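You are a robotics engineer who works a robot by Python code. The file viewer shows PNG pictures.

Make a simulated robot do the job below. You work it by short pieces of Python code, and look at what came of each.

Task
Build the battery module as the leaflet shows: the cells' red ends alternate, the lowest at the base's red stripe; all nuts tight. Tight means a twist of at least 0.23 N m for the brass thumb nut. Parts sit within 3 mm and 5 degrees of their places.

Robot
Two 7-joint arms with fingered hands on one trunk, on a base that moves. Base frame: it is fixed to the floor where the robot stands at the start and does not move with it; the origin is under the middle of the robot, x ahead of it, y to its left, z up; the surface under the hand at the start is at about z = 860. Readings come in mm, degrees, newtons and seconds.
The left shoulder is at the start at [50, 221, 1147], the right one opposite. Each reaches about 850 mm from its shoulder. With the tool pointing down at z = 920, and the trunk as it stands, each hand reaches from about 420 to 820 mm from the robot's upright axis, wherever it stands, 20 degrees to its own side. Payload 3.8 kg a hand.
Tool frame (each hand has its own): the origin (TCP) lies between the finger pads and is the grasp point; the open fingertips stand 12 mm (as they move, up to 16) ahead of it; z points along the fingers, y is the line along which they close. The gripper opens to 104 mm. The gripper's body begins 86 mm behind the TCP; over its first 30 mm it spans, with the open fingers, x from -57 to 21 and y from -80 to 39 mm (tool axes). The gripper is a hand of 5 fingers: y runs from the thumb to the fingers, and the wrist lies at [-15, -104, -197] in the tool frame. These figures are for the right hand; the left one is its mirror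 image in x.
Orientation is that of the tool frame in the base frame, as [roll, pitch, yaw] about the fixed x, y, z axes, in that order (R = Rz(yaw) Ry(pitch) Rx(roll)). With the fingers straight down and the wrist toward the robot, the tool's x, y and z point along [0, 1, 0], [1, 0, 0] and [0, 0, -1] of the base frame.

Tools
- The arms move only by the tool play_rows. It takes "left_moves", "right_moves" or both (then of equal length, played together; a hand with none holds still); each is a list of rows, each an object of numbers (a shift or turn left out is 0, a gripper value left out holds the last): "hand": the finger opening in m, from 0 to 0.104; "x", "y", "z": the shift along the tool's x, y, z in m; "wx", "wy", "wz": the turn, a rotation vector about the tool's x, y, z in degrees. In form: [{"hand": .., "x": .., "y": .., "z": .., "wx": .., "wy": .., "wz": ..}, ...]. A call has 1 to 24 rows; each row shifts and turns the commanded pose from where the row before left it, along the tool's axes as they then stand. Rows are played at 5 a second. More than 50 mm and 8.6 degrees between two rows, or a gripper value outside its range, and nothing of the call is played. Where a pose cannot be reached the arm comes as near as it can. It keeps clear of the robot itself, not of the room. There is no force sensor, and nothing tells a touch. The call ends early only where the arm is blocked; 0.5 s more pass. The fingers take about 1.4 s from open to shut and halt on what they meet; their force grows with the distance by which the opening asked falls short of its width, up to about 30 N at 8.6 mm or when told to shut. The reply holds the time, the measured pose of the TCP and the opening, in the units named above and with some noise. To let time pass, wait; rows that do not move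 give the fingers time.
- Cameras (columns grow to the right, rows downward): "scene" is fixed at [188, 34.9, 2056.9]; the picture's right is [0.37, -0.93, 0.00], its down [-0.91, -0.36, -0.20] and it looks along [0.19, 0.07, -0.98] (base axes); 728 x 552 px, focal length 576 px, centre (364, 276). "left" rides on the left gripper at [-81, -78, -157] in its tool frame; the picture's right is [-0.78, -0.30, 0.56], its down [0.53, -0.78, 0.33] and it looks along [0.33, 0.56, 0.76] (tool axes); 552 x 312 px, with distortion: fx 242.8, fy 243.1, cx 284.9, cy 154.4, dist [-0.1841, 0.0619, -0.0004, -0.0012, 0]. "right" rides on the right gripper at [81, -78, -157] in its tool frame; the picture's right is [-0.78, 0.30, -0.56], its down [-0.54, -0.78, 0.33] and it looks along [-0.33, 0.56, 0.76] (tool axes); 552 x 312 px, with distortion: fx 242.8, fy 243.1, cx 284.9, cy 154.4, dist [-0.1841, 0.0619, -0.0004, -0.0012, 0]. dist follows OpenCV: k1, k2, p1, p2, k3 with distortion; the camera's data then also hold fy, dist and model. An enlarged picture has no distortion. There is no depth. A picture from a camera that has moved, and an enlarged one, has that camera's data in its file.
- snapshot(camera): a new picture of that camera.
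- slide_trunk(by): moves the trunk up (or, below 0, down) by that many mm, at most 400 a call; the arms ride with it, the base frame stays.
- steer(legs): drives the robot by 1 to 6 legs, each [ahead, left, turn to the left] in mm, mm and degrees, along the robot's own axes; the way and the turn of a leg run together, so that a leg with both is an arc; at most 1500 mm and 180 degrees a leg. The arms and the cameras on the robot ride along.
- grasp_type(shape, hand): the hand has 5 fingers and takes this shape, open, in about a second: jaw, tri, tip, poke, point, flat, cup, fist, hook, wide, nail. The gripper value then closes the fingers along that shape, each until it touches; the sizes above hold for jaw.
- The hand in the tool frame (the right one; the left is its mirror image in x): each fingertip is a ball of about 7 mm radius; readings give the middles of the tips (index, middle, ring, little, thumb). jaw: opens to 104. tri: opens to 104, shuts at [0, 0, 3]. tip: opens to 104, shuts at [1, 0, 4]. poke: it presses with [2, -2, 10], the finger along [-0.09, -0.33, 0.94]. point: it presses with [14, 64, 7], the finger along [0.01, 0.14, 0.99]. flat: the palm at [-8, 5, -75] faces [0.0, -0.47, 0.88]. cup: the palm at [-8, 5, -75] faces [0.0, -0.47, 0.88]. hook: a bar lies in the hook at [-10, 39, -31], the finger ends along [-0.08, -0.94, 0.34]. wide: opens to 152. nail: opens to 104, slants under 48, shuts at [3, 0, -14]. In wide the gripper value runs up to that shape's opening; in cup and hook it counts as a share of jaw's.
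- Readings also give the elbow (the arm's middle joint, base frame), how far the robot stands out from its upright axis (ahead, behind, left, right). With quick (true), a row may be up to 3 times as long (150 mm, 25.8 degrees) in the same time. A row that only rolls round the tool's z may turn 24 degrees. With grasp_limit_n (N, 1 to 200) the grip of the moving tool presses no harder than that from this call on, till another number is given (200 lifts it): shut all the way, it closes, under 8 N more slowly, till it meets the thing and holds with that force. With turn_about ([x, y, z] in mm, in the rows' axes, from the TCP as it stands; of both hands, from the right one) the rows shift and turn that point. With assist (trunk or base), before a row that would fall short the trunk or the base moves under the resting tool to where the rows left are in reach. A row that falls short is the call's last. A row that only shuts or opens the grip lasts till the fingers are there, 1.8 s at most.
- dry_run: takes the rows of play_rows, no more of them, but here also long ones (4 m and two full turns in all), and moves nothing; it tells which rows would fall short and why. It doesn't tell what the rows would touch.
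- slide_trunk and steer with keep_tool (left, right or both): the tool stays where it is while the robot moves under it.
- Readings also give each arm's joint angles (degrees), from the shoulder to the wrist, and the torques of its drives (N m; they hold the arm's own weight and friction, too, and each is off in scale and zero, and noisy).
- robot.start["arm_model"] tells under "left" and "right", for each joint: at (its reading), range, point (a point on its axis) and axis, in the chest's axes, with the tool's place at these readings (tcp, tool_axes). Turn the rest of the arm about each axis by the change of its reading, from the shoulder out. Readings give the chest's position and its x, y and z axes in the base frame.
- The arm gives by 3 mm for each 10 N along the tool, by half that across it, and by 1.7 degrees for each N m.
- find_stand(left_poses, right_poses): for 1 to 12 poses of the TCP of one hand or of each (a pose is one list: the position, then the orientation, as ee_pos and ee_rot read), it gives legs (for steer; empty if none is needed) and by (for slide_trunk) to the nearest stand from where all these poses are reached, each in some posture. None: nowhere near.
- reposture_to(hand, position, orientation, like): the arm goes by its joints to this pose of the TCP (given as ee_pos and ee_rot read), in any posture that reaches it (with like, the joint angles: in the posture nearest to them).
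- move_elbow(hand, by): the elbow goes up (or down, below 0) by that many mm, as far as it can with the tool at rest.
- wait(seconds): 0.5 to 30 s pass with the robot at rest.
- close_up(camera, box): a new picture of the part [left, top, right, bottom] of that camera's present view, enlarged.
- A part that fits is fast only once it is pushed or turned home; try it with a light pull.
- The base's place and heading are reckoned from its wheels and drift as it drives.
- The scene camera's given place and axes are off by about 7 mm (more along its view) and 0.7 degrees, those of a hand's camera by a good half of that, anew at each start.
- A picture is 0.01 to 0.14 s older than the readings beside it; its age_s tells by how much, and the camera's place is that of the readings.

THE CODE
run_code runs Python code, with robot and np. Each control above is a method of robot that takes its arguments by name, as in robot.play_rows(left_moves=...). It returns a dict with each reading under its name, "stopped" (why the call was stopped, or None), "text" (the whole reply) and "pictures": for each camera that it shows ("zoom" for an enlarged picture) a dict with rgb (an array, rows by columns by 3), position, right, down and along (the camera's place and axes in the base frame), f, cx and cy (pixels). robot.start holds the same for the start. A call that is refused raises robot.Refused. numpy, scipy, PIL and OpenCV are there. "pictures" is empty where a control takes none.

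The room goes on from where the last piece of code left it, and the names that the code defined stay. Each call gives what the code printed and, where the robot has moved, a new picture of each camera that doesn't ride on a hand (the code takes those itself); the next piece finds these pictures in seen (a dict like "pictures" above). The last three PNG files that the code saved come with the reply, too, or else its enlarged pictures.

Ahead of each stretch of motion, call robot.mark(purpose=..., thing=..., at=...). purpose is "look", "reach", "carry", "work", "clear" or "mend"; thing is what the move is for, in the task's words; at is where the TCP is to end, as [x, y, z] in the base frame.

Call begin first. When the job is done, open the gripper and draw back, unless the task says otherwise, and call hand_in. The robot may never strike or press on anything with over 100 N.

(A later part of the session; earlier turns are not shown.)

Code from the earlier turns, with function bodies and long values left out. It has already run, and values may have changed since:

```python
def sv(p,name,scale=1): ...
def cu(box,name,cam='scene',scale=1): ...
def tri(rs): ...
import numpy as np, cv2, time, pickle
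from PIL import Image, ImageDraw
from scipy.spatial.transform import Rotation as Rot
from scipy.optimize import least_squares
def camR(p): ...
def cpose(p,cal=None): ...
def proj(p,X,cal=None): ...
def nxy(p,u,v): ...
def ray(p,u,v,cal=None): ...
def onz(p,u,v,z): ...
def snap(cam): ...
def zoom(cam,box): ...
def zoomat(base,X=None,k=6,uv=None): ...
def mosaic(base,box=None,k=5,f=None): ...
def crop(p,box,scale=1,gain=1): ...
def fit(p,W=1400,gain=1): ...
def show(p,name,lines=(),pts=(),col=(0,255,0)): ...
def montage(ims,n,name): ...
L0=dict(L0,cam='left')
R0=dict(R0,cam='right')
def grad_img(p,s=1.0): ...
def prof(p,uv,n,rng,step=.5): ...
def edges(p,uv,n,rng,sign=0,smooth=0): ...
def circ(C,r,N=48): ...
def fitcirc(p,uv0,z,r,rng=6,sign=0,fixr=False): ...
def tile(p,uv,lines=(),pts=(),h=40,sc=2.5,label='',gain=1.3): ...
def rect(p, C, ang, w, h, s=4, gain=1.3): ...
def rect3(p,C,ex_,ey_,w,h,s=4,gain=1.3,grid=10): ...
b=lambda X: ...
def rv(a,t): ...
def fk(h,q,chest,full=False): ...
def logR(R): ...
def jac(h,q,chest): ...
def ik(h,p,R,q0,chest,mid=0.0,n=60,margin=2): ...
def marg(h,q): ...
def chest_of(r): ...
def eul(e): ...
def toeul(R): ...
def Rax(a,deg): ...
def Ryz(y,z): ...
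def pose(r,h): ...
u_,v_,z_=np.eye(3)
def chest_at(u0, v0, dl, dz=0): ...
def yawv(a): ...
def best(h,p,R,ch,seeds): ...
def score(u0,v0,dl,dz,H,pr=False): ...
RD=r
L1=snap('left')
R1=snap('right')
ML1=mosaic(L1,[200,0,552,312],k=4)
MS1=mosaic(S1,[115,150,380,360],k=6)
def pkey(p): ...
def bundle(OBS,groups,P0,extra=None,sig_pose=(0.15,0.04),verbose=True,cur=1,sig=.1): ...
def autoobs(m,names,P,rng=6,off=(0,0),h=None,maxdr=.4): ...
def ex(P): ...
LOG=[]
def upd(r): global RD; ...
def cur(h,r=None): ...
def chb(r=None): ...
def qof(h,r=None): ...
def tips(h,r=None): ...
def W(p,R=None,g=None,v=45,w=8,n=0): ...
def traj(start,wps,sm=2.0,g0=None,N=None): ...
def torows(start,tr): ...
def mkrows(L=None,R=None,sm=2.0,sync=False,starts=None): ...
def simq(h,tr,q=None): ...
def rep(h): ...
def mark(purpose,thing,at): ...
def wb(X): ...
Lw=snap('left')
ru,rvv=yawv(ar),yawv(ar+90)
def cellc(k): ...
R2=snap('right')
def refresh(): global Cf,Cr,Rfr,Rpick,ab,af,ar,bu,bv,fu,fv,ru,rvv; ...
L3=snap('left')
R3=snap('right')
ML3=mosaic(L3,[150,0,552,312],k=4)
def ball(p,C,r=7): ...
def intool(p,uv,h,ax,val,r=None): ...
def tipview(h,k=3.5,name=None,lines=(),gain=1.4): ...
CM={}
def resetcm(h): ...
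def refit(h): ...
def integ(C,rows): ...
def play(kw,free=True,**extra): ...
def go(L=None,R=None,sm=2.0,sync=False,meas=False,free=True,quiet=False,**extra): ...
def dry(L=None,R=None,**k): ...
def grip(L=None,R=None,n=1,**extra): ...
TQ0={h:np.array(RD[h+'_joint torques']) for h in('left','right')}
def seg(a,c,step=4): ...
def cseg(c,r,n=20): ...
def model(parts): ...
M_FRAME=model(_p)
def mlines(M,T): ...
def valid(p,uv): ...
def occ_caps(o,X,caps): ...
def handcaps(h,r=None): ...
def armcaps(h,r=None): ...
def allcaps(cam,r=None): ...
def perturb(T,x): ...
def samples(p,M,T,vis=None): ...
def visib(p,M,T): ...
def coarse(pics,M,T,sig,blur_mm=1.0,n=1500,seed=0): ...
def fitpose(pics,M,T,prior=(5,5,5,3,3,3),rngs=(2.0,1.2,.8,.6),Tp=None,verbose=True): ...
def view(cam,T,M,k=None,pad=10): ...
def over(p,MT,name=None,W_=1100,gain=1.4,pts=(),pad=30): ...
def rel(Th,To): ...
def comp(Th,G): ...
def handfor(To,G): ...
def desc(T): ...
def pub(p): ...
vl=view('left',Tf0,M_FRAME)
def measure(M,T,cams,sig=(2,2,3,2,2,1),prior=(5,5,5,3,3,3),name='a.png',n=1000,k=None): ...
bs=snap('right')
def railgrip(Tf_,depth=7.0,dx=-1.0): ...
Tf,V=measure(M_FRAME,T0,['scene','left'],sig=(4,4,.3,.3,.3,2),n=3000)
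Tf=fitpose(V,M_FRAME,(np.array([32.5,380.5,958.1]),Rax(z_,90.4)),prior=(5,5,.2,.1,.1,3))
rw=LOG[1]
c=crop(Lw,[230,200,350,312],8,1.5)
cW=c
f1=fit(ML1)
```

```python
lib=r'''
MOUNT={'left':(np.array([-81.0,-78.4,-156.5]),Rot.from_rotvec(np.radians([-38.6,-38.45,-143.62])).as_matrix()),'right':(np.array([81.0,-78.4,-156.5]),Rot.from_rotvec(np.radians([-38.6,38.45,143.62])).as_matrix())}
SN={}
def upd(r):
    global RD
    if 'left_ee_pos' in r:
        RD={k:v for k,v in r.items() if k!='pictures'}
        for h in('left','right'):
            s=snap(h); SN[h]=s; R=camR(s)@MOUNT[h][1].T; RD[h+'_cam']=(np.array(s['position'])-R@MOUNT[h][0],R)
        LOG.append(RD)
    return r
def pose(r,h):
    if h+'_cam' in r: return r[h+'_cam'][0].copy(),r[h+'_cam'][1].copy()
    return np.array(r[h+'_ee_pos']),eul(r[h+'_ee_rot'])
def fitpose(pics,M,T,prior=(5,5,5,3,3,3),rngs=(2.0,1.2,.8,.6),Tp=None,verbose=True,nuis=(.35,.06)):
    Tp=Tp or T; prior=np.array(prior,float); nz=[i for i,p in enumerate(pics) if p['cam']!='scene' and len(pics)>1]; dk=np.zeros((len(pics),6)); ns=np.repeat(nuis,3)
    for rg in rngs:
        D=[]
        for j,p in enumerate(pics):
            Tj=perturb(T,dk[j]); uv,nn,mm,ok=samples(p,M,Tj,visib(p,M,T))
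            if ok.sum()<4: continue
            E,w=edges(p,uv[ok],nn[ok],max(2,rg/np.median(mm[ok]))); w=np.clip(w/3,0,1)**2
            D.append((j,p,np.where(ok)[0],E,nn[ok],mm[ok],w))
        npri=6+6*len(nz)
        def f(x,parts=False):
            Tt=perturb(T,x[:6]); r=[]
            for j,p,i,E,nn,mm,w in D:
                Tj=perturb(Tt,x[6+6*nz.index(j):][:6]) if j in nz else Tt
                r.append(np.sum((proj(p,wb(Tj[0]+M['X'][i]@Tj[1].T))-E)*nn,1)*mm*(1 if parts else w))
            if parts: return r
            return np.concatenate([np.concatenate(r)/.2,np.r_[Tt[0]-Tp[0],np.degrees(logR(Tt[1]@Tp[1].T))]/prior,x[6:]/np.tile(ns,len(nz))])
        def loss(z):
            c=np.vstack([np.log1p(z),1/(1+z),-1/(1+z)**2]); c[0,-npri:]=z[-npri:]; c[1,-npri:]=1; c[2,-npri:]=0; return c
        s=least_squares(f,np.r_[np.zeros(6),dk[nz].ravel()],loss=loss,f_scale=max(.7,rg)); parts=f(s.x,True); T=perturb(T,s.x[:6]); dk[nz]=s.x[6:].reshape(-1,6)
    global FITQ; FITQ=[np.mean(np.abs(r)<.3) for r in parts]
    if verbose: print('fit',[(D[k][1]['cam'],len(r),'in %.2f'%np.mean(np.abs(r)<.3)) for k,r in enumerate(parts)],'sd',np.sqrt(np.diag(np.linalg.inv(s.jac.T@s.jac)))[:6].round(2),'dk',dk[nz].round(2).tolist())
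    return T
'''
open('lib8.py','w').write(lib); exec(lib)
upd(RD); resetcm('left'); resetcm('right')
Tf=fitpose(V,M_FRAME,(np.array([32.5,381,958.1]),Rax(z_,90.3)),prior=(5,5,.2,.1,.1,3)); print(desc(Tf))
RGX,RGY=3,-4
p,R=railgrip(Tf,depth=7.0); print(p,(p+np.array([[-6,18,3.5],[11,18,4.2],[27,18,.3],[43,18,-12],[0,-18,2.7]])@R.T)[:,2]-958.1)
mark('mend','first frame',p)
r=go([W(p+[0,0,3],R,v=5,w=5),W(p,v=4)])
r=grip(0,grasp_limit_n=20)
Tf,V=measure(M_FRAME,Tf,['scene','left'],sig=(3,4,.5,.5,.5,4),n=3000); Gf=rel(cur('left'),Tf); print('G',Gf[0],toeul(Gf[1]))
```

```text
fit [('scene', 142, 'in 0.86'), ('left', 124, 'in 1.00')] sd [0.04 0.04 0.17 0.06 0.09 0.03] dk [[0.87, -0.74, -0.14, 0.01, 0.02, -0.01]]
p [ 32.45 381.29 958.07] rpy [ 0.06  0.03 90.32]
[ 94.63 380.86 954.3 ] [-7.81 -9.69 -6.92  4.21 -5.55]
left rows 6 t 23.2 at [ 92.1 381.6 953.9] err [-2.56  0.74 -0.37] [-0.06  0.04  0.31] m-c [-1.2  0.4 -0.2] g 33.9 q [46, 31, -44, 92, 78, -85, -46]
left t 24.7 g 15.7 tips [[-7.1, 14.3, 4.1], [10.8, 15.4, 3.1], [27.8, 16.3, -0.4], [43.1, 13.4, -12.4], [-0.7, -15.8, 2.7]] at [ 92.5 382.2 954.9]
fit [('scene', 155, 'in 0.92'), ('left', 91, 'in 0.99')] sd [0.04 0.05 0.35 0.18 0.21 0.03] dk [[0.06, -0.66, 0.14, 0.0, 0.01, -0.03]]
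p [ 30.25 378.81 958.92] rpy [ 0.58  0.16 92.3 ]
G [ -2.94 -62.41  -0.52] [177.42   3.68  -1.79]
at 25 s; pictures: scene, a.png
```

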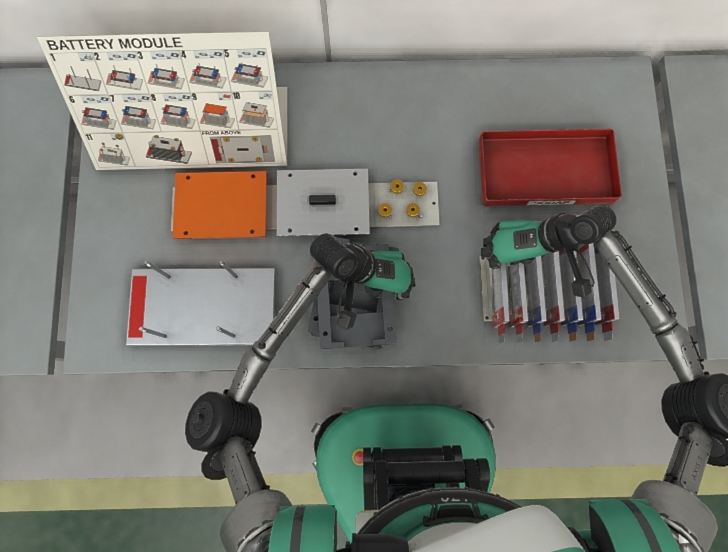

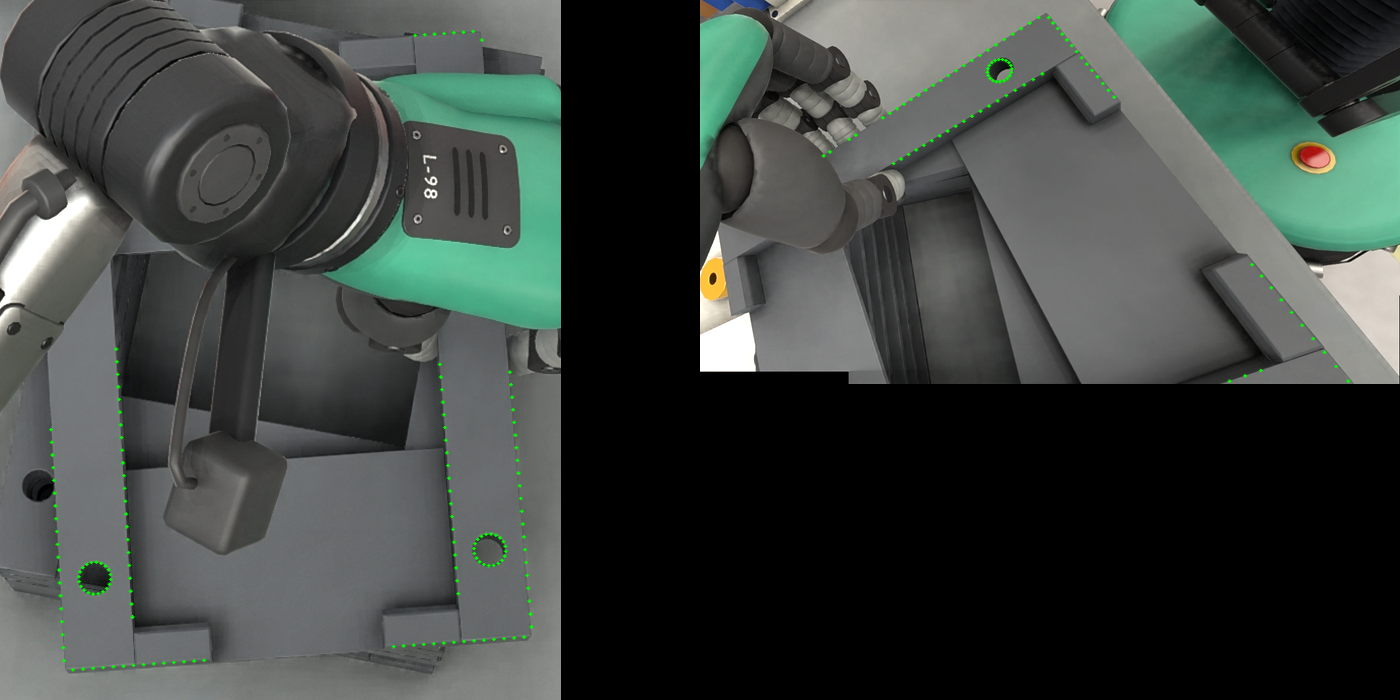

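```python
mark('carry','first frame',CM['left'][0]+[0,0,35])
r=go([W(CM['left'][0]+[0,0,6],v=6),W(CM['left'][0]+[0,0,35],v=16)])
print(RD['left_fingertips'])
T0=comp(cur('left'),Gf); T0=(T0[0]-[0,0,4],T0[1]@Rax([1,0,0],-4))
Tf,V=measure(M_FRAME,T0,['scene','left'],sig=(3,4,3,3,2,4),n=4000); Gf=rel(cur('left'),Tf); print('G',Gf[0],toeul(Gf[1]))
def depth(T,h='left'): return ((tips(h)-T[0])@T[1]).round(1).tolist()
print(depth(Tf))
```

```text
left rows 5 t 26.2 at [ 91.  382.8 989.1] err [-2.2   1.6   0.05] [-0.08  0.12  0.11] m-c [-1.1  1.1  0. ] g 14.7 q [48, 31, -42, 94, 80, -88, -43]
[[-7.1, 14.3, 4.1], [10.0, 15.6, 2.9], [26.9, 15.7, -0.9], [41.4, 13.5, -11.1], [-1.1, -16.3, 3.4]]
fit [('scene', 157, 'in 0.90'), ('left', 92, 'in 0.98')] sd [0.04 0.05 0.29 0.12 0.2  0.03] dk [[-0.48, 0.2, -0.09, -0.01, 0.0, -0.01]]
p [ 28.4  379.06 990.38] rpy [-2.22  0.18 91.55]
G [ -2.99 -62.63   2.42] [174.57   3.88  -0.95]
[[-5.5, -76.4, -8.6], [11.6, -78.0, -8.7], [28.7, -78.6, -6.1], [43.9, -77.5, 3.3], [1.0, -46.1, -5.4]]
at 26 s; pictures: scene, a.png
```

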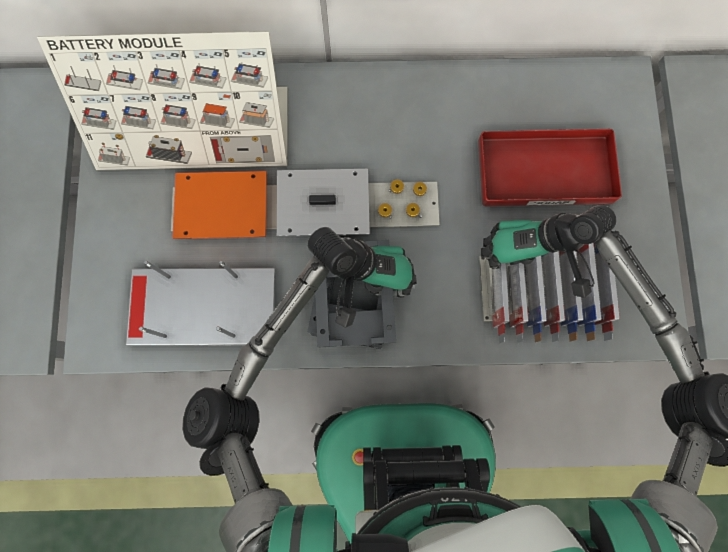

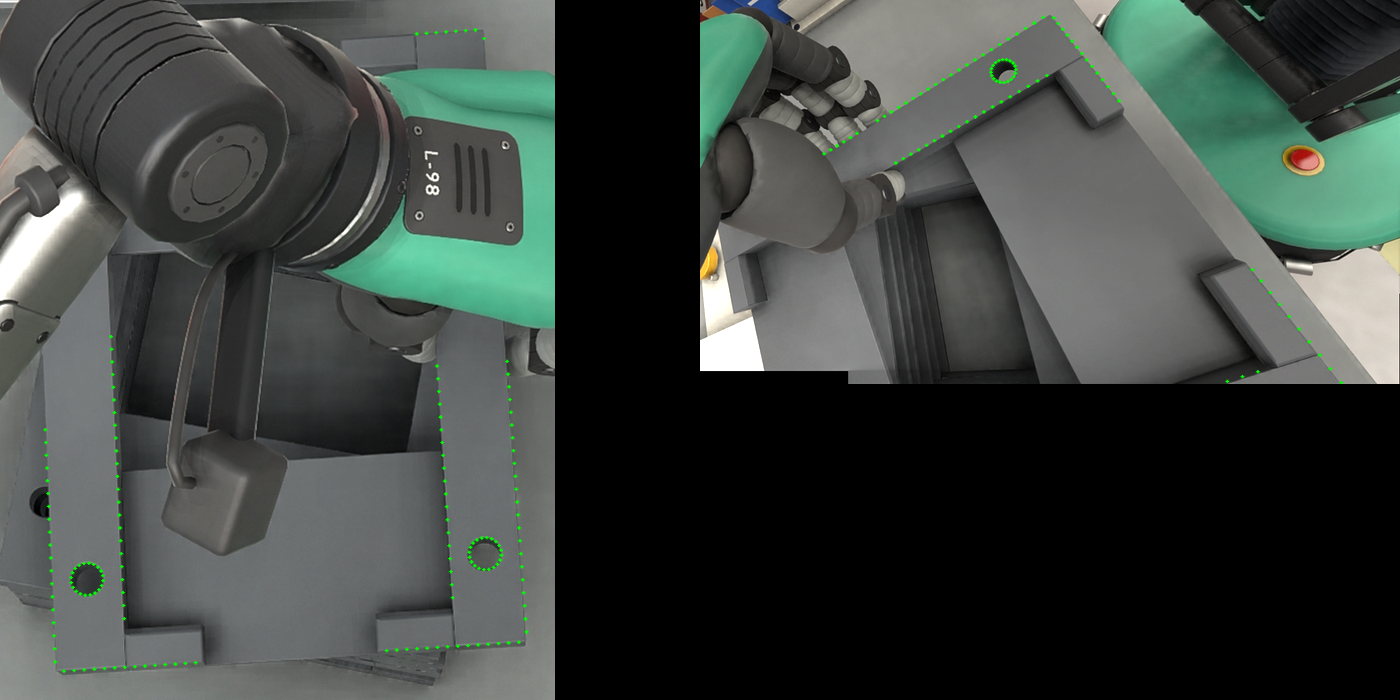

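```python
def pose(r,h):
    p,R=np.array(r[h+'_ee_pos']),eul(r[h+'_ee_rot'])
    if h+'_cam' in r:
        pc,Rc=r[h+'_cam']; return .65*pc+.35*p,Rot.from_rotvec(.35*logR(R@Rc.T)).as_matrix()@Rc
    return p,R
Gf=rel(cur('left'),Tf)
ZROD=Cr[2]; Rrod=Rax(z_,ab+180)
def onrods(z): return np.array([Cr[0],Cr[1],z]),Rrod
Th=handfor(onrods(ZROD+14+9),Gf); p0,R0_=CM['left']
from scipy.spatial.transform import Slerp
def slerp(Ra,Rb,t): return Rot.from_rotvec(logR(Rb@Ra.T)*t).as_matrix()@Ra
wp=[W(p0+[-25,5,62],slerp(R0_,Th[1],.15),v=32,w=7),W(Th[0]+[25,0,28],slerp(R0_,Th[1],.95),v=32,w=7),W(*Th,v=16,w=4)]
dry(wp)
mark('carry','first frame',Th[0]); r=go(wp); print(RD['left_fingertips'])
Tf,V=measure(M_FRAME,comp(cur('left'),Gf),['scene','left'],sig=(2,2,2,2,2,2),n=3000); Gf=rel(cur('left'),Tf); print('G',Gf[0],toeul(Gf[1])); print(desc(onrods(ZROD+23)))
```

```text
rows 17 ['every row is in reach']
left rows 17 t 30.0 at [-288.4  444.7 1028.7] err [1.58 0.47 1.14] [0.07 0.15 0.11] m-c [0.8 0.3 0.4] g 14.1 q [31, 67, -16, 89, 71, -71, 4]
[[-7.1, 14.3, 4.1], [10.0, 15.6, 2.9], [26.9, 15.7, -0.9], [41.4, 13.5, -11.1], [-1.1, -16.3, 3.4]]
fit [('scene', 209, 'in 0.98'), ('left', 93, 'in 0.94')] sd [0.08 0.05 0.26 0.12 0.1  0.03] dk [[0.96, 0.21, -0.07, -0.01, 0.01, -0.03]]
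p [-288.93  381.48 1031.64] rpy [ -0.9    0.5  178.74]
G [ -1.94 -63.17   3.07] [173.75   3.17  -1.1 ]
p [-289.68  380.94 1031.21] rpy [  0.     0.   178.45]
at 30 s; pictures: scene, a.png
```

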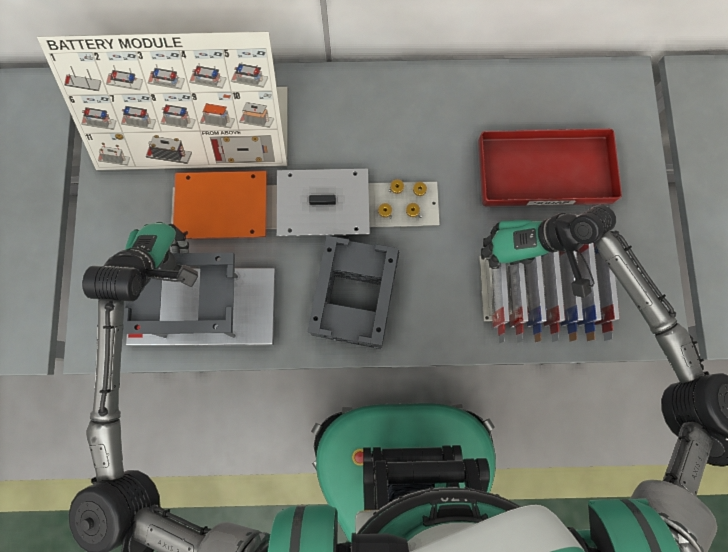

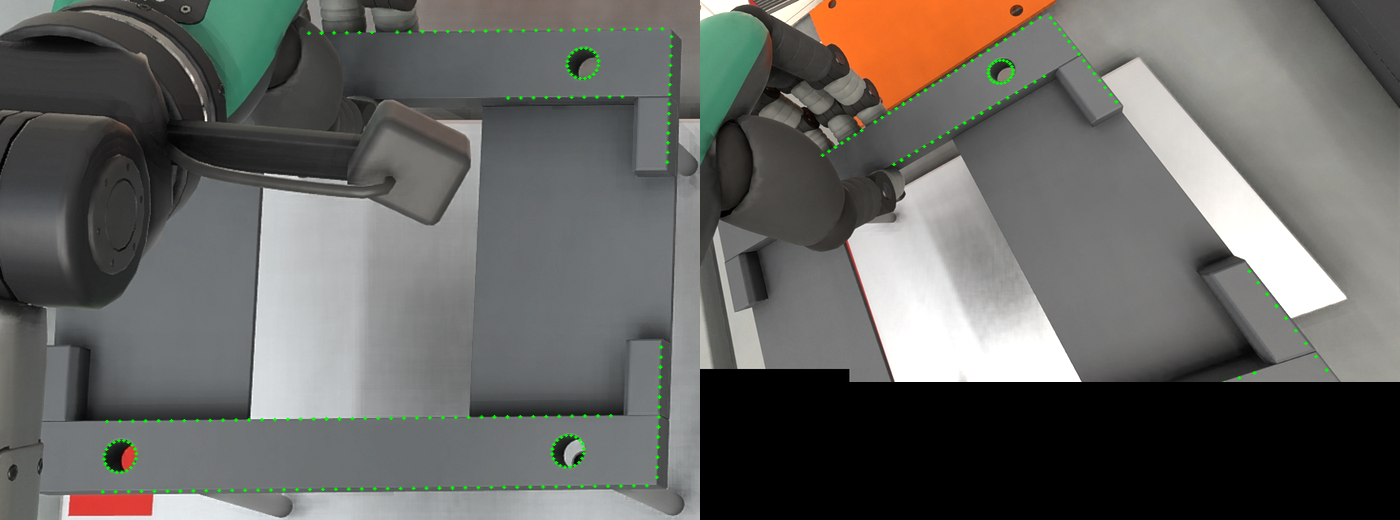

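```python
mark('carry','first frame',handfor(onrods(888),Gf)[0])
r=go([W(*handfor(onrods(ZROD+18),Gf),v=4,w=1),W(*handfor(onrods(ZROD+3),Gf),v=5)],meas=True,free=False); print(RD['left_fingertips'])
Tf,V=measure(M_FRAME,comp(cur('left'),Gf),['scene','left'],sig=(1.5,1.5,3,2,2,1),n=2000); Gf=rel(cur('left'),Tf); print('G',Gf[0],toeul(Gf[1])); print(desc(onrods(ZROD+3)))
```

```text
left rows 7 t 31.6 at [-290.2  442.8 1007.4] err [-1.34 -1.27  0.11] [ 0.01 -0.09 -0.05] m-c [-0.6 -1.   0.5] g 14.1 q [29, 66, -17, 88, 70, -69, 3]
[[-7.1, 14.3, 4.1], [10.0, 15.6, 2.9], [26.9, 15.7, -0.9], [41.4, 13.5, -11.1], [-1.1, -16.3, 3.4]]
fit [('scene', 197, 'in 0.94'), ('left', 92, 'in 0.99')] sd [0.09 0.06 0.34 0.13 0.14 0.03] dk [[-0.13, -0.56, -0.07, -0.01, 0.01, -0.05]]
p [-290.9   380.4  1010.83] rpy [ -0.15   0.11 178.46]
G [ -2.06 -62.39   3.47] [173.61   3.15  -1.16]
p [-289.68  380.94 1011.21] rpy [  0.     0.   178.45]
at 32 s; pictures: scene, a.png
```

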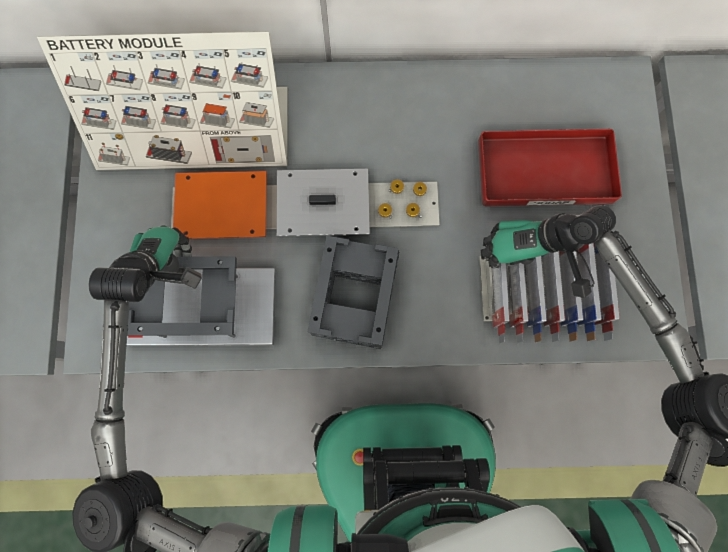

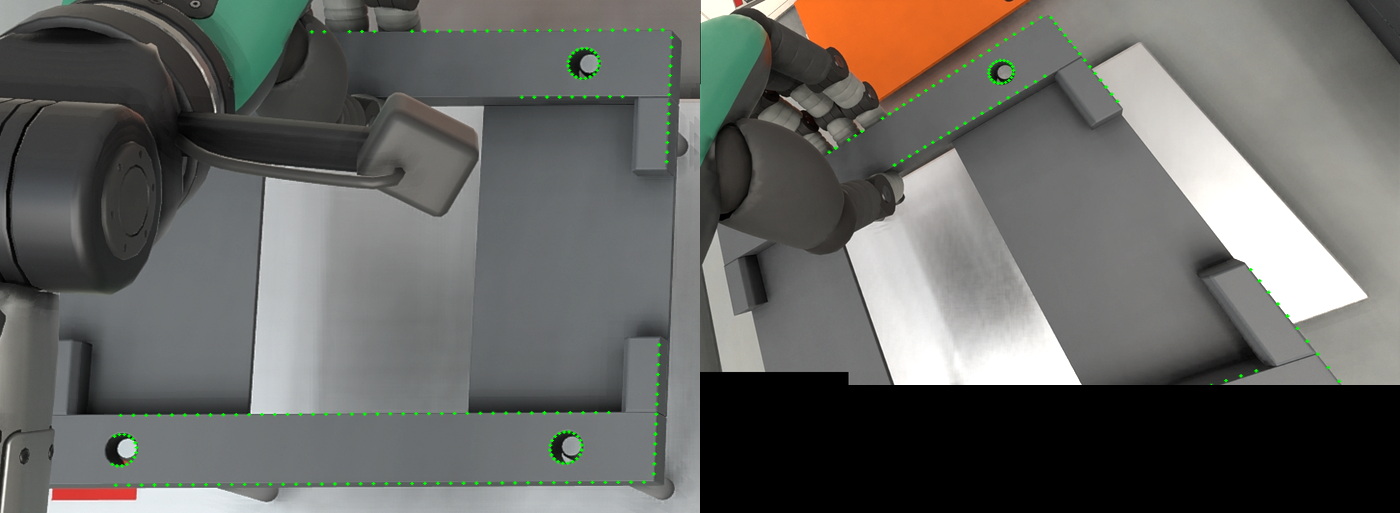

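```python
f1=fit(ML1); fS=fit(MS1)
for a,c in [((69,984),(241,1027)),((145,983),(271,1017))]: X,e=tri([ray(fS,*a),ray(f1,*c)]); print('stripe',b(X),e)
def onrods(z,tilt=0): return np.array([Cr[0],Cr[1],z]),Rax(bv,tilt)@Rrod
wp=[W(*handfor(onrods(985,1),Gf),v=10),W(*handfor(onrods(950,2),Gf),v=14),W(*handfor(onrods(905,2),Gf),v=14)]
r=go(wp,meas=True,free=False); print(RD['left_fingertips'])
Tf,V=measure(M_FRAME,comp(cur('left'),Gf),['scene','left'],sig=(1.5,1.5,3,2,2,1),n=2000); Gf=rel(cur('left'),Tf); print('G',Gf[0],toeul(Gf[1]))
```

```text
stripe [-437.51  320.73  876.02] [0.6, 0.6]
stripe [-406.85  319.22  878.51] [0.1, 0.1]
left rows 11 t 34.8 at [-288.3  441.9  901.6] err [ 0.78 -1.49  0.15] [ 0.16  0.14 -0.  ] m-c [ 0.2 -2.4  0.6] g 14.6 q [23, 62, -22, 83, 64, -57, 2]
[[-7.1, 14.3, 4.1], [10.0, 15.6, 2.9], [26.9, 15.7, -0.9], [41.4, 13.5, -11.1], [-1.1, -16.3, 3.4]]
fit [('scene', 175, 'in 0.67'), ('left', 93, 'in 0.86')] sd [0.12 0.07 0.47 0.2  0.29 0.05] dk [[-0.11, -0.95, -0.53, -0.02, 0.0, 0.07]]
p [-288.19  380.86  900.4 ] rpy [ -2.11  -2.47 178.65]
G [ -2.61 -60.46   7.88] [171.65   3.45  -1.39]
at 35 s; pictures: scene, a.png
```

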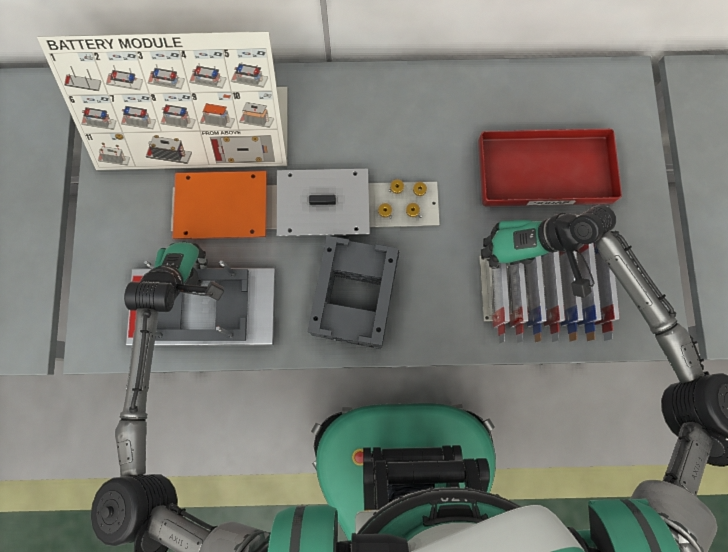

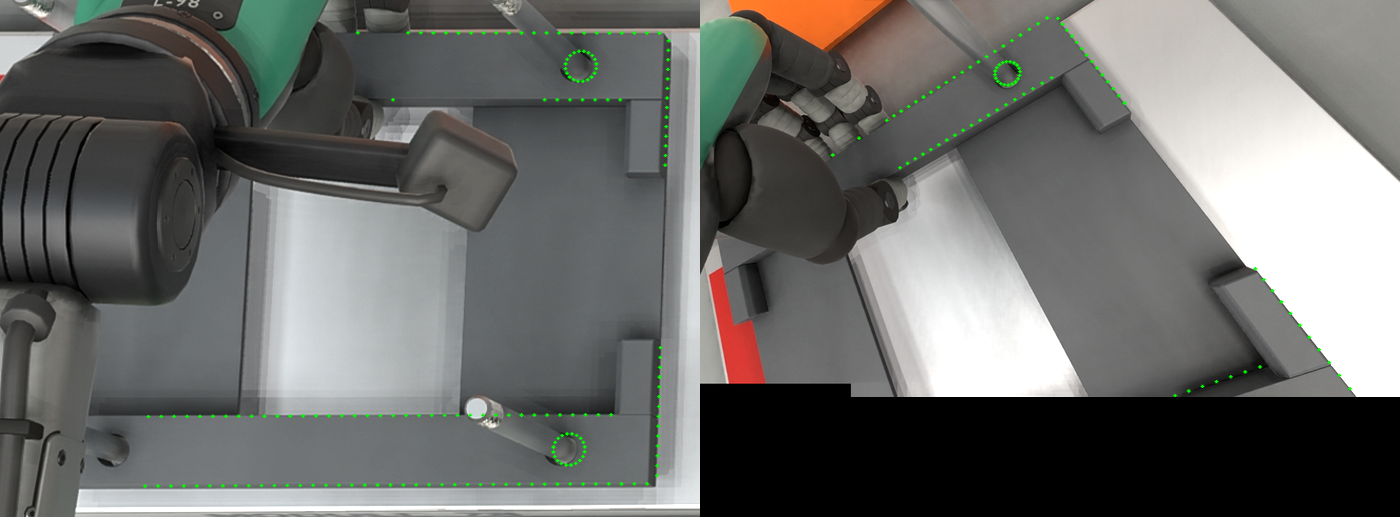

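```python
p0,R0_=CM['left']; pd=p0+[0,1.0,-9.5]
mark('carry','first frame',pd)
r=go([W(pd,v=5)],free=False)
r=grip(36)
pr0,Rr0=CM['right']
mark('clear','first frame',pd+[2,0,140])
r=go([W(pd+[2,0,20],v=12),W(pd+[2,0,140],v=30)],[W(pr0+[0,0,5],v=4),W(pr0+[0,0,20],v=8)])
print(RD['right_fingertips'],RD['right_joint torques'],TQ0['right'])
Tf1,V=measure(M_FRAME,onrods(889.5),['scene','left'],sig=(1,1,2,.2,.2,.5),prior=(5,5,5,.2,.2,3),n=1000)
```

```text
left rows 4 t 35.8 at [-288.   445.2  893.1] err [ 0.53 -0.02  1.6 ] [0.16 0.02 0.03] m-c [ 0.5 -0.   1.6] g 14.7 q [24, 60, -23, 81, 63, -56, 1]
left t 37.2 g 35.2 tips [[-5.7, 25.2, 4.2], [11.5, 25.5, 3.4], [27.4, 25.0, 0.0], [41.4, 26.9, -11.9], [0.3, -27.0, 2.5]] at [-287.6  445.7  893.4]
left rows 8 t 39.6 at [-286.1  444.8 1033. ] err [ 0.47 -0.39  1.46] [0.01 0.11 0.08] m-c [ 0.2 -0.2  1. ] g 35.3 q [33, 67, -18, 90, 68, -73, 5]
right rows 8 t 39.6 at [318.6 437.5 980.9] err [-0.41  1.32 -0.44] [-0.09  0.03  0.  ] m-c [-0.2  0.6 -0.2] g 3.1 q [62, 43, -59, 81, 99, -76, -62]
[[5.6, 6.5, 4.4], [-9.9, 7.6, 2.9], [-28.1, 6.6, 0.5], [-42.0, 4.1, -12.2], [1.0, -12.6, 2.7]] [15.35, 2.75, 8.78, 2.37, 1.14, 0.7, 0.17] [13.52  2.88  7.21  2.34  0.65  0.48 -0.2 ]
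fit [('scene', 225, 'in 0.75'), ('left', 213, 'in 0.92')] sd [0.08 0.06 0.29 0.13 0.08 0.03] dk [[0.66, -0.28, 0.04, 0.03, 0.01, 0.08]]
p [-289.04  381.17  891.43] rpy [ -0.47   0.01 178.2 ]
at 40 s; pictures: scene, a.png
```

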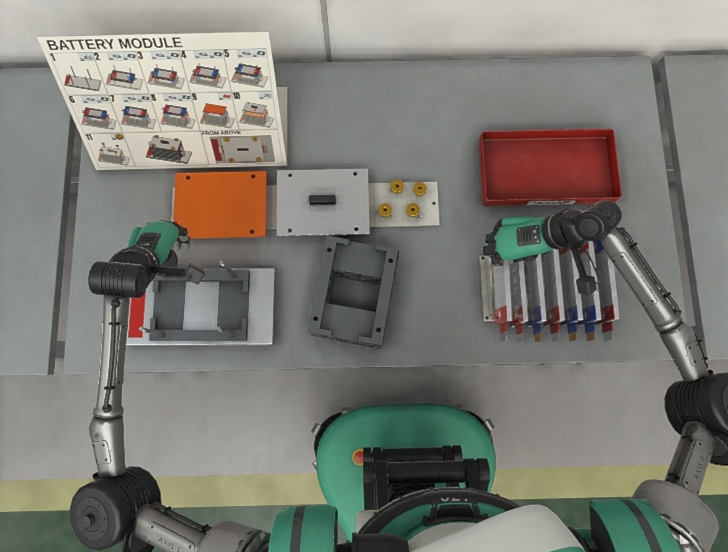

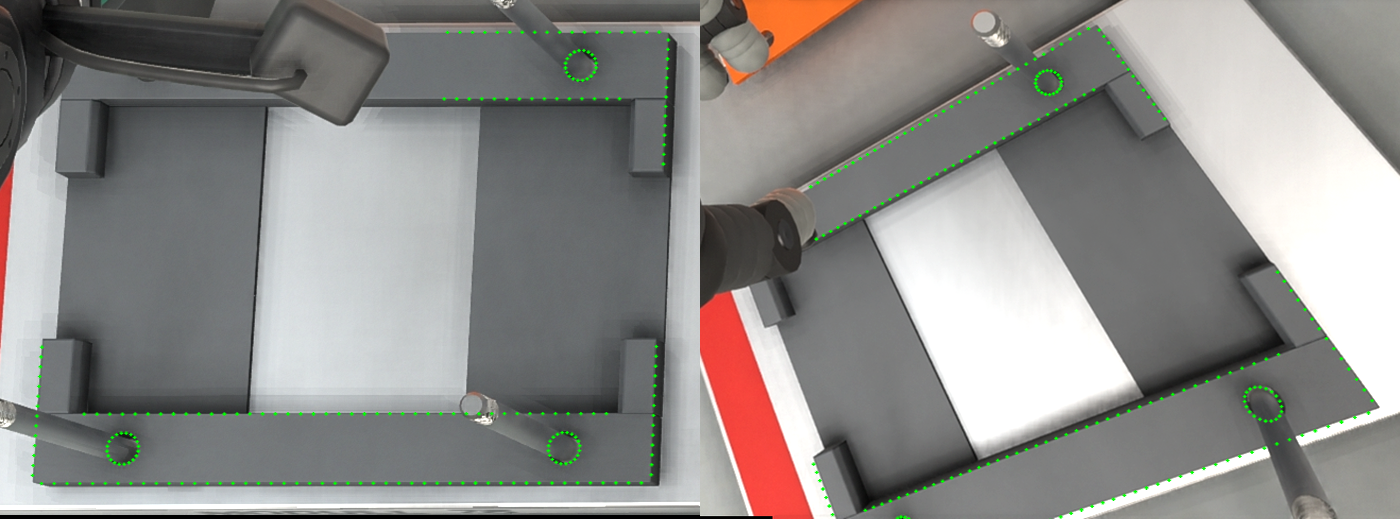

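```python
def cellmodel():
    P_=[];N_=[]
    def add(a,c,n,step=3):
        s=seg(a,c,step); P_.append(s); N_.append(np.tile(np.array(n,float),(len(s[0]),1)))
    for f in(1,-1):
        for e in(1,-1):
            add((56*e,-47,5*f),(56*e,47,5*f),(0,0,f)); add((84.3*e,-47,5*f),(84.3*e,47,5*f),(0,0,f))
            add((104*e,-21,1.5*f),(104*e,21,1.5*f),(0,0,f)); add((120*e,-18,.5*f),(120*e,18,.5*f),(0,0,f))
            for s in(1,-1):
                add((57*e,49.3*s,5*f),(83*e,49.3*s,5*f),(0,0,f),2); add((90*e,23*s,1.5*f),(103*e,23*s,1.5*f),(0,0,f))
        for s in(1,-1): add((-54,49.7*s,4.7*f),(54,49.7*s,4.7*f),(0,s*.0,f),5)
    m=model(P_); m['N']=np.vstack(N_); return m
M_CELL=cellmodel()
Tc=(cellc(0)+[-2,0,20.5],np.stack([-rvv,z_,np.cross(-rvv,z_)],1))
V=[view(c,Tc,M_CELL) for c in('scene','right')]
montage([over(v,[(M_CELL,Tc)],W_=900) for v in V],2,'a.png')
```

```text
at 40 s; pictures: a.png
```

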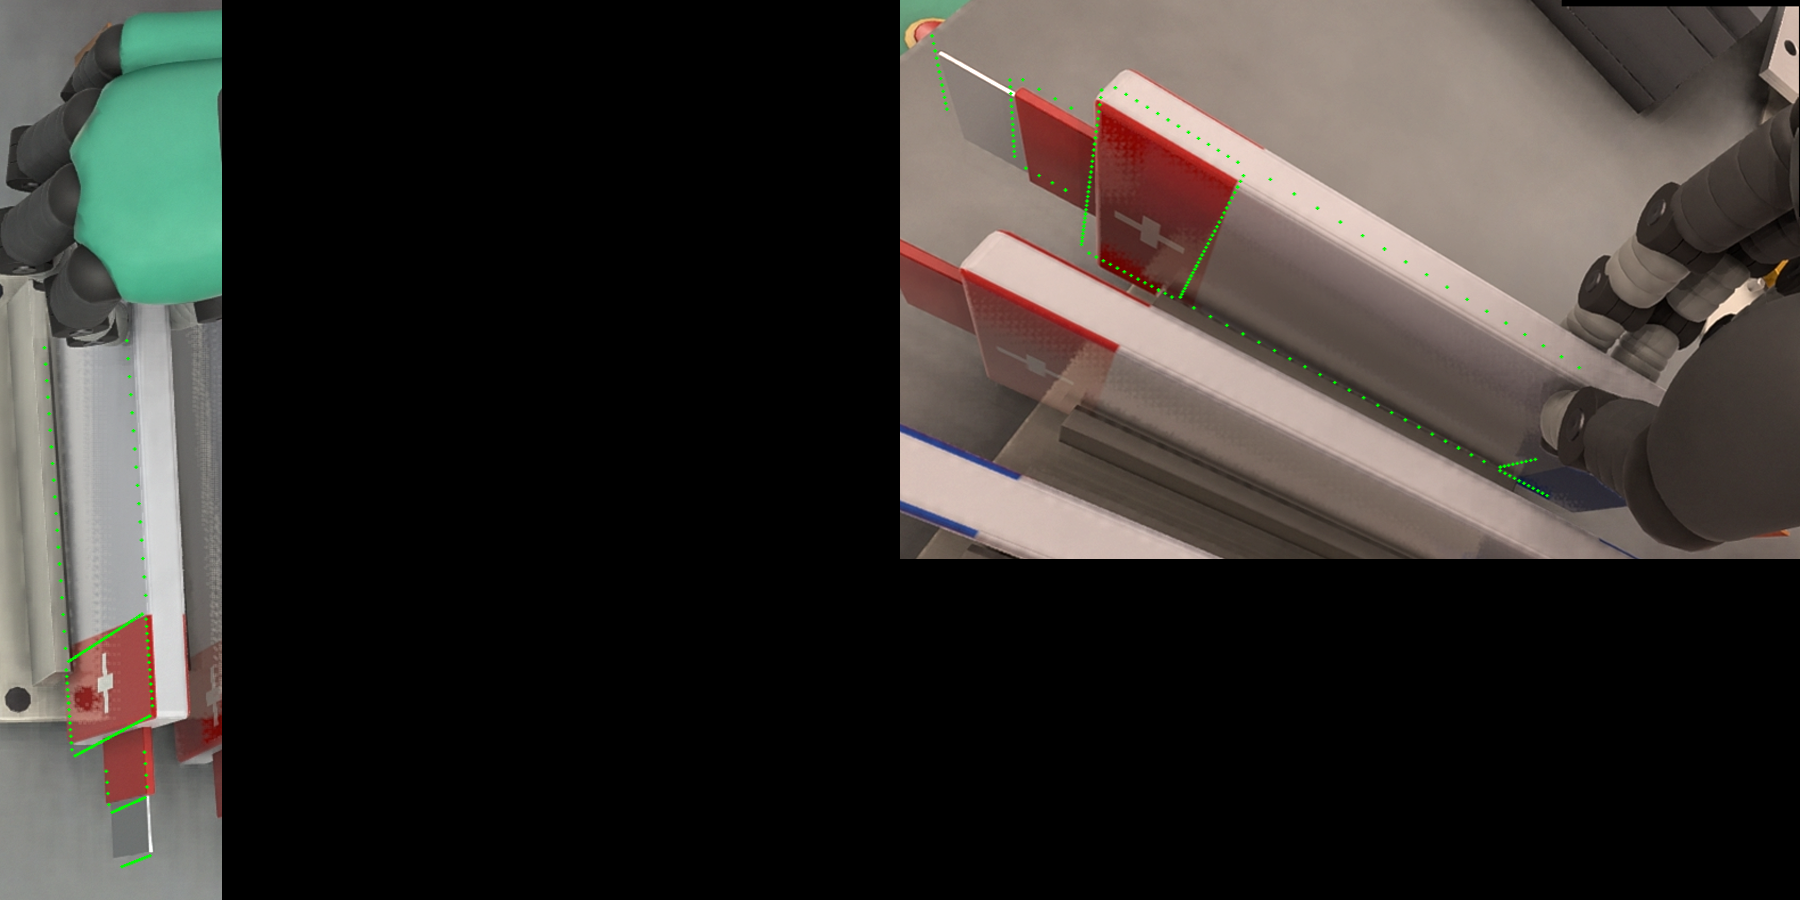

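```python
Rc0=np.stack([-rvv,z_,np.cross(-rvv,z_)],1); print(Rc0)
C0=cellc(0)
ims=[rect3(ML3,wb(C0-ru*zf),wb(-rvv),z_,260,120,5,1.4,grid=5) for zf in(5,)]
ims+=[rect3(ML3,wb(C0-ru*zf),wb(-rvv),z_,260,120,5,1.4,grid=5) for zf in(1,)]
montage(ims,1,'a.png')
Tc=coarse(V,M_CELL,Tc,(2,3,2,2,2,2),n=3000); Tc=fitpose(V,M_CELL,Tc); Gc=rel(cur('right'),Tc); print(desc(Tc),'G',Gc[0],Gc[1].round(3)); print(depth(Tc,'right'))
montage([over(v,[(M_CELL,Tc)],W_=900) for v in V],2,'b.png')
```

```text
[[-0.01  0.   -1.  ]
 [-1.    0.    0.01]
 [-0.    1.    0.  ]]
fit [('scene', 155, 'in 0.74'), ('right', 175, 'in 0.69')] sd [0.12 0.07 0.46 0.08 0.05 0.06] dk [[-0.32, -0.07, -0.17, 0.03, 0.07, -0.06]]
p [320.57 404.66 934.35] rpy [ 88.65   2.65 -91.12] G [33.01 -2.3  46.43] [[ 1.    0.04 -0.01]
 [ 0.01 -0.02  1.  ]
 [ 0.04 -1.   -0.02]]
[[-29.0, 40.7, 10.0], [-44.6, 41.5, 11.3], [-62.9, 43.1, 10.6], [-77.3, 55.3, 8.5], [-33.9, 42.5, -9.0]]
at 40 s; pictures: a.png, b.png
```

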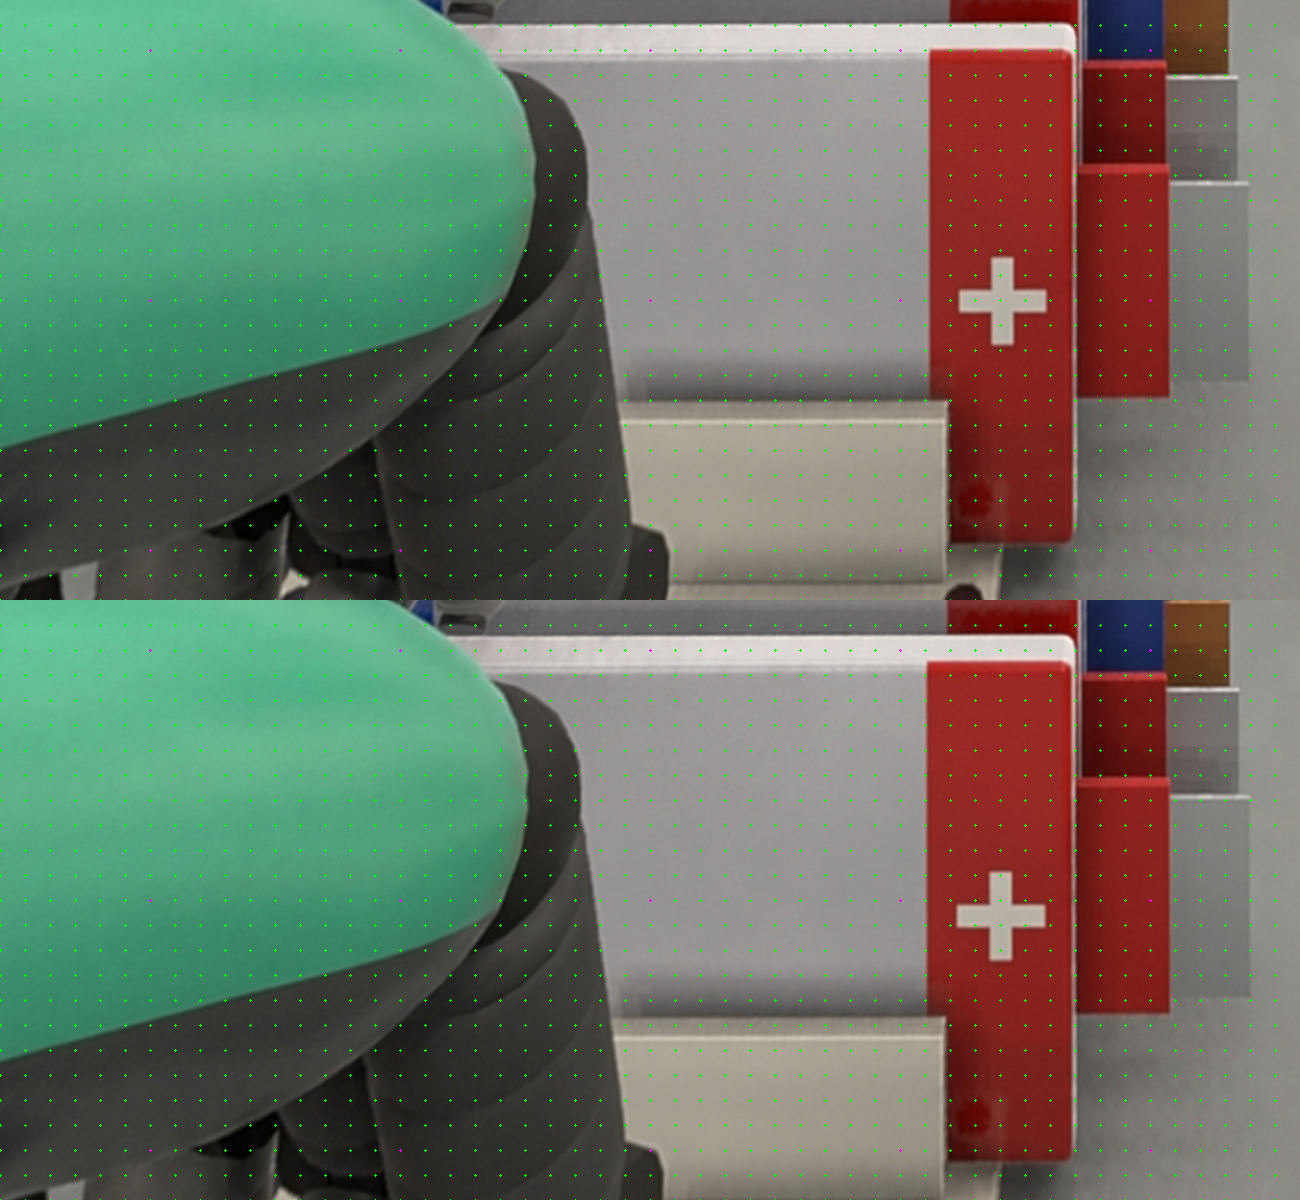

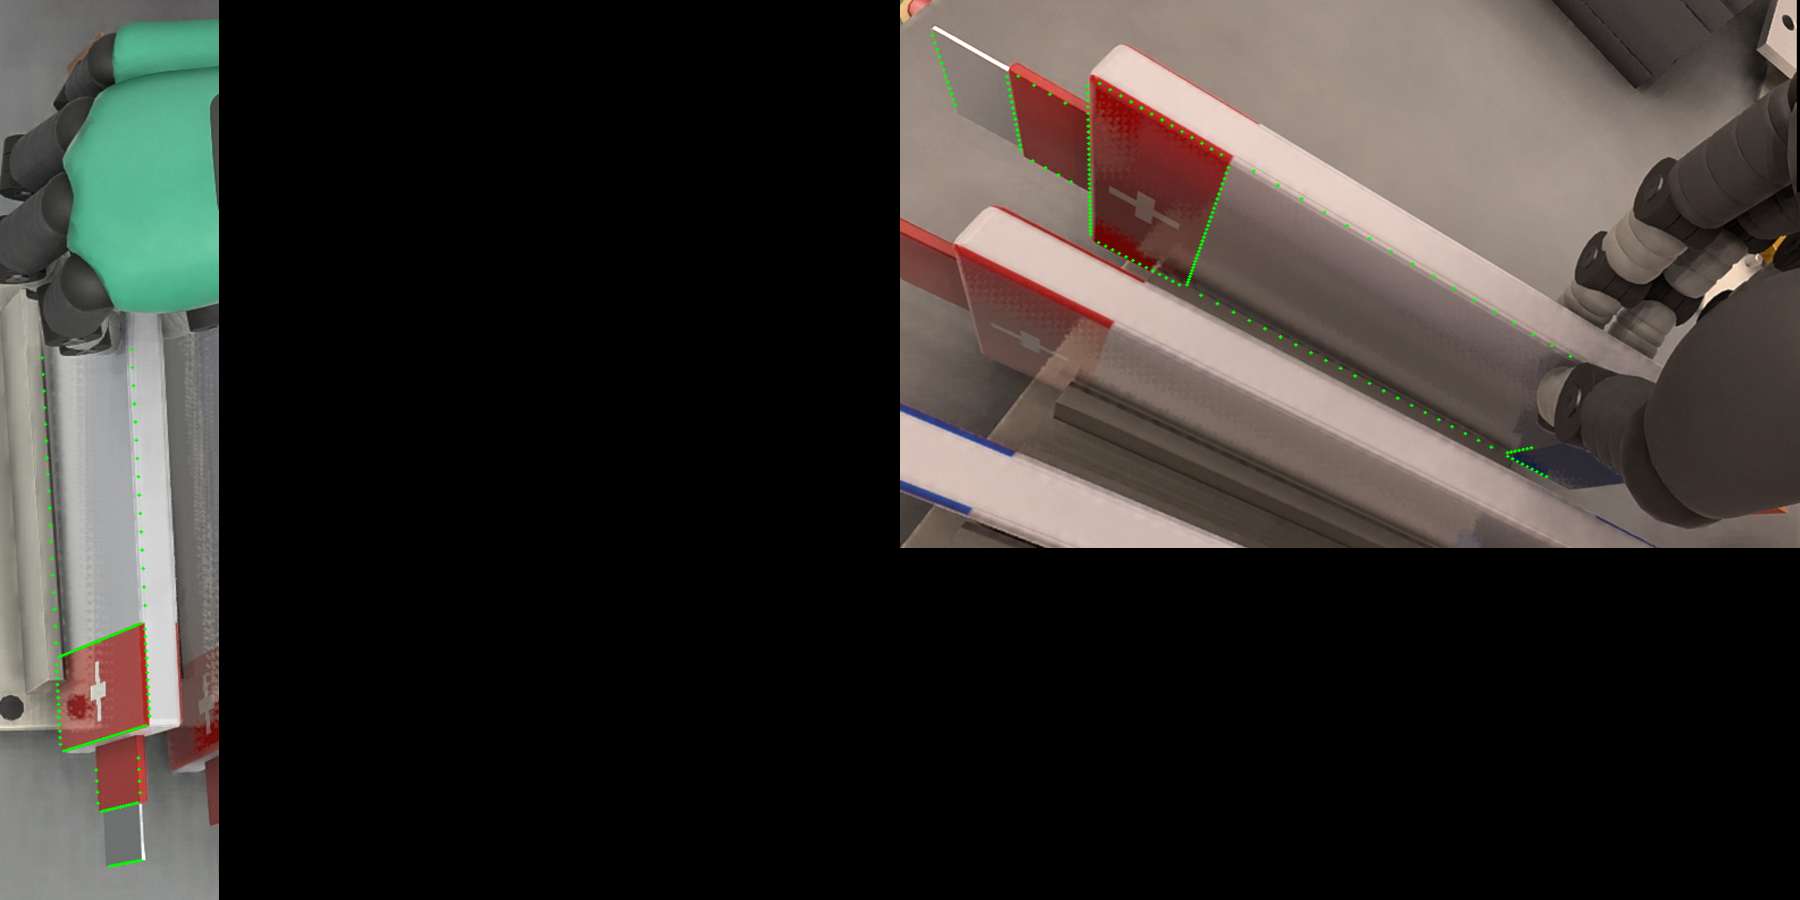

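```python
def cellmodel():
    P_=[];N_=[]
    def add(a,c,n,step=3):
        s=seg(a,c,step); P_.append(s); N_.append(np.tile(np.array(n,float),(len(s[0]),1)))
    for f in(1,-1):
        for e in(1,-1):
            add((56*e,-46,5.1*f),(56*e,46,5.1*f),(0,0,f)); add((84.3*e,-46,5*f),(84.3*e,46,5*f),(0,0,f))
            add((104*e,-20,1.2*f),(104*e,20,1.2*f),(0,0,f)); add((120*e,-18,.3*f),(120*e,18,.3*f),(0,0,f),5)
            for s in(1,-1):
                add((58*e,48.7*s,4.8*f),(82*e,48.7*s,4.8*f),(0,0,f),2.5); add((90*e,23*s,0),(103*e,23*s,0),(0,0,f),4)
        for s in(1,-1):
            add((70.4+2.2*s,3,5.2*f),(70.4+2.2*s,8,5.2*f),(0,0,f),2); add((70.4+2.2*s,-3,5.2*f),(70.4+2.2*s,-8,5.2*f),(0,0,f),2)
            add((62.5,2.2*s,5.2*f),(67.5,2.2*s,5.2*f),(0,0,f),2); add((73.3,2.2*s,5.2*f),(78.3,2.2*s,5.2*f),(0,0,f),2); add((-78,2.2*s,5.2*f),(-63,2.2*s,5.2*f),(0,0,f),2)
    m=model(P_); m['N']=np.vstack(N_); return m
M_CELL=cellmodel()
RcH=np.stack([-u_,z_,v_],1)    # cell at handover: red to the left
print(np.linalg.det(RcH))
def leftgrip(Tc_,back=0,dx=-3,dep=0.0,rx=-1.3,ry=-5):
    # cell axes made to agree with the tool's: y up, z away from the robot
    R=Tc_[1].copy()
    if R[2,1]<0: R=R@np.diag([-1,-1,1])
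    if R[1,2]<0: R=R@np.diag([-1,1,-1])
    Rt=R@Rax([1,0,0],rx)@Rax([0,1,0],ry)
    return Tc_[0]+R@np.array([-dx,0,-5+dep-back]),Rt
for H in [(130,480,1110),(100,470,1110),(60,470,1120),(160,460,1110)]:
    TcH=(np.array(H,float),RcH); Tr=handfor(TcH,Gc); Tl=leftgrip(TcH,40)
    pr0,Rr0=CM['right']; pl0,Rl0=CM['left']
    wr=[W(pr0+[0,0,100],v=25),W(*Tr,v=30,w=6.5)]
    wl=[W(pl0+[90,-10,60],slerp(Rl0,Tl[1],.2),60,v=30,w=6.5),W(Tl[0]+[-20,-10,0],slerp(Rl0,Tl[1],.95),114,v=30,w=6.5),W(*Tl,v=20)]
    kw,trs=mkrows(wl,wr,starts=CM); print(H,len(kw['left_moves']))
    for h in trs:
        Q,E=simq(h,trs[h][1]); print('  ',h,Q[-1].round(0),'marg',min(marg(h,q) for q in Q).round(0),'step',np.abs(np.diff(Q,axis=0)).max(0).round(0),E.max().round(2),'elbow',fk(h,Q[-1],chb(),True)[3][3].round(0))
    dry(wl,wr)
Tl=leftgrip(TcH); print(((Tl[0]+np.array([[-6,57,3.9],[11,57,4.4],[28,57,-.3],[0,-57,1.9]])@Tl[1].T)-TcH[0])@RcH)
```

```text
1.0
(130, 480, 1110) 20
   left [   4.   15.  -37.  107. -126.  -43.  123.] marg 7.0 step [13. 12.  9.  7. 38. 14. 30.] 0.05 elbow [-111.  -14.  977.]
   right [ 88.  20. -70.  89.  54. -90.  62.] marg 25.0 step [2. 4. 1. 2. 5. 3. 9.] 0.01 elbow [ 465.  234. 1251.]
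rows 20 ['every row is in reach']
(100, 470, 1110) 20
   left [-14. -21.  -8. 111. -30.  33.   9.] marg 2.0 step [14. 23. 11.  7. 17. 22. 23.] 0.05 elbow [ 54. -97. 995.]
   right [ 88.  16. -70.  88.  53. -91.  64.] marg 24.0 step [ 2.  4.  1.  3.  5.  4. 10.] 0.01 elbow [ 443.  239. 1253.]
rows 20 ['every row is in reach']
(60, 470, 1120) 20
   left [-14. -21.  -2. 115. -38.  32.  22.] marg 2.0 step [15. 14. 12.  7. 12. 15.  9.] 0.05 elbow [ 51. -96. 994.]
   right [ 91.   9. -72.  81.  53. -92.  65.] marg 23.0 step [ 2.  5.  1.  4.  5.  3. 10.] 0.01 elbow [ 406.  244. 1265.]
rows 20 ['every row is in reach']
(160, 460, 1110) 20
   left [   4.   13.  -42.  107. -124.  -46.  118.] marg 5.0 step [13. 10. 10.  7. 27.  9. 20.] 0.04 elbow [-102.  -15.  975.]
   right [ 86.  27. -68.  97.  55. -92.  62.] marg 23.0 step [2. 3. 1. 3. 4. 4. 9.] 0.01 elbow [ 497.  223. 1245.]
rows 20 ['every row is in reach']
[[ -3.32  57.06  -2.93]
 [ 13.57  57.11  -0.95]
 [ 30.92  57.03  -4.15]
 [  2.83 -56.94  -1.81]]
at 40 s; pictures: scene
```

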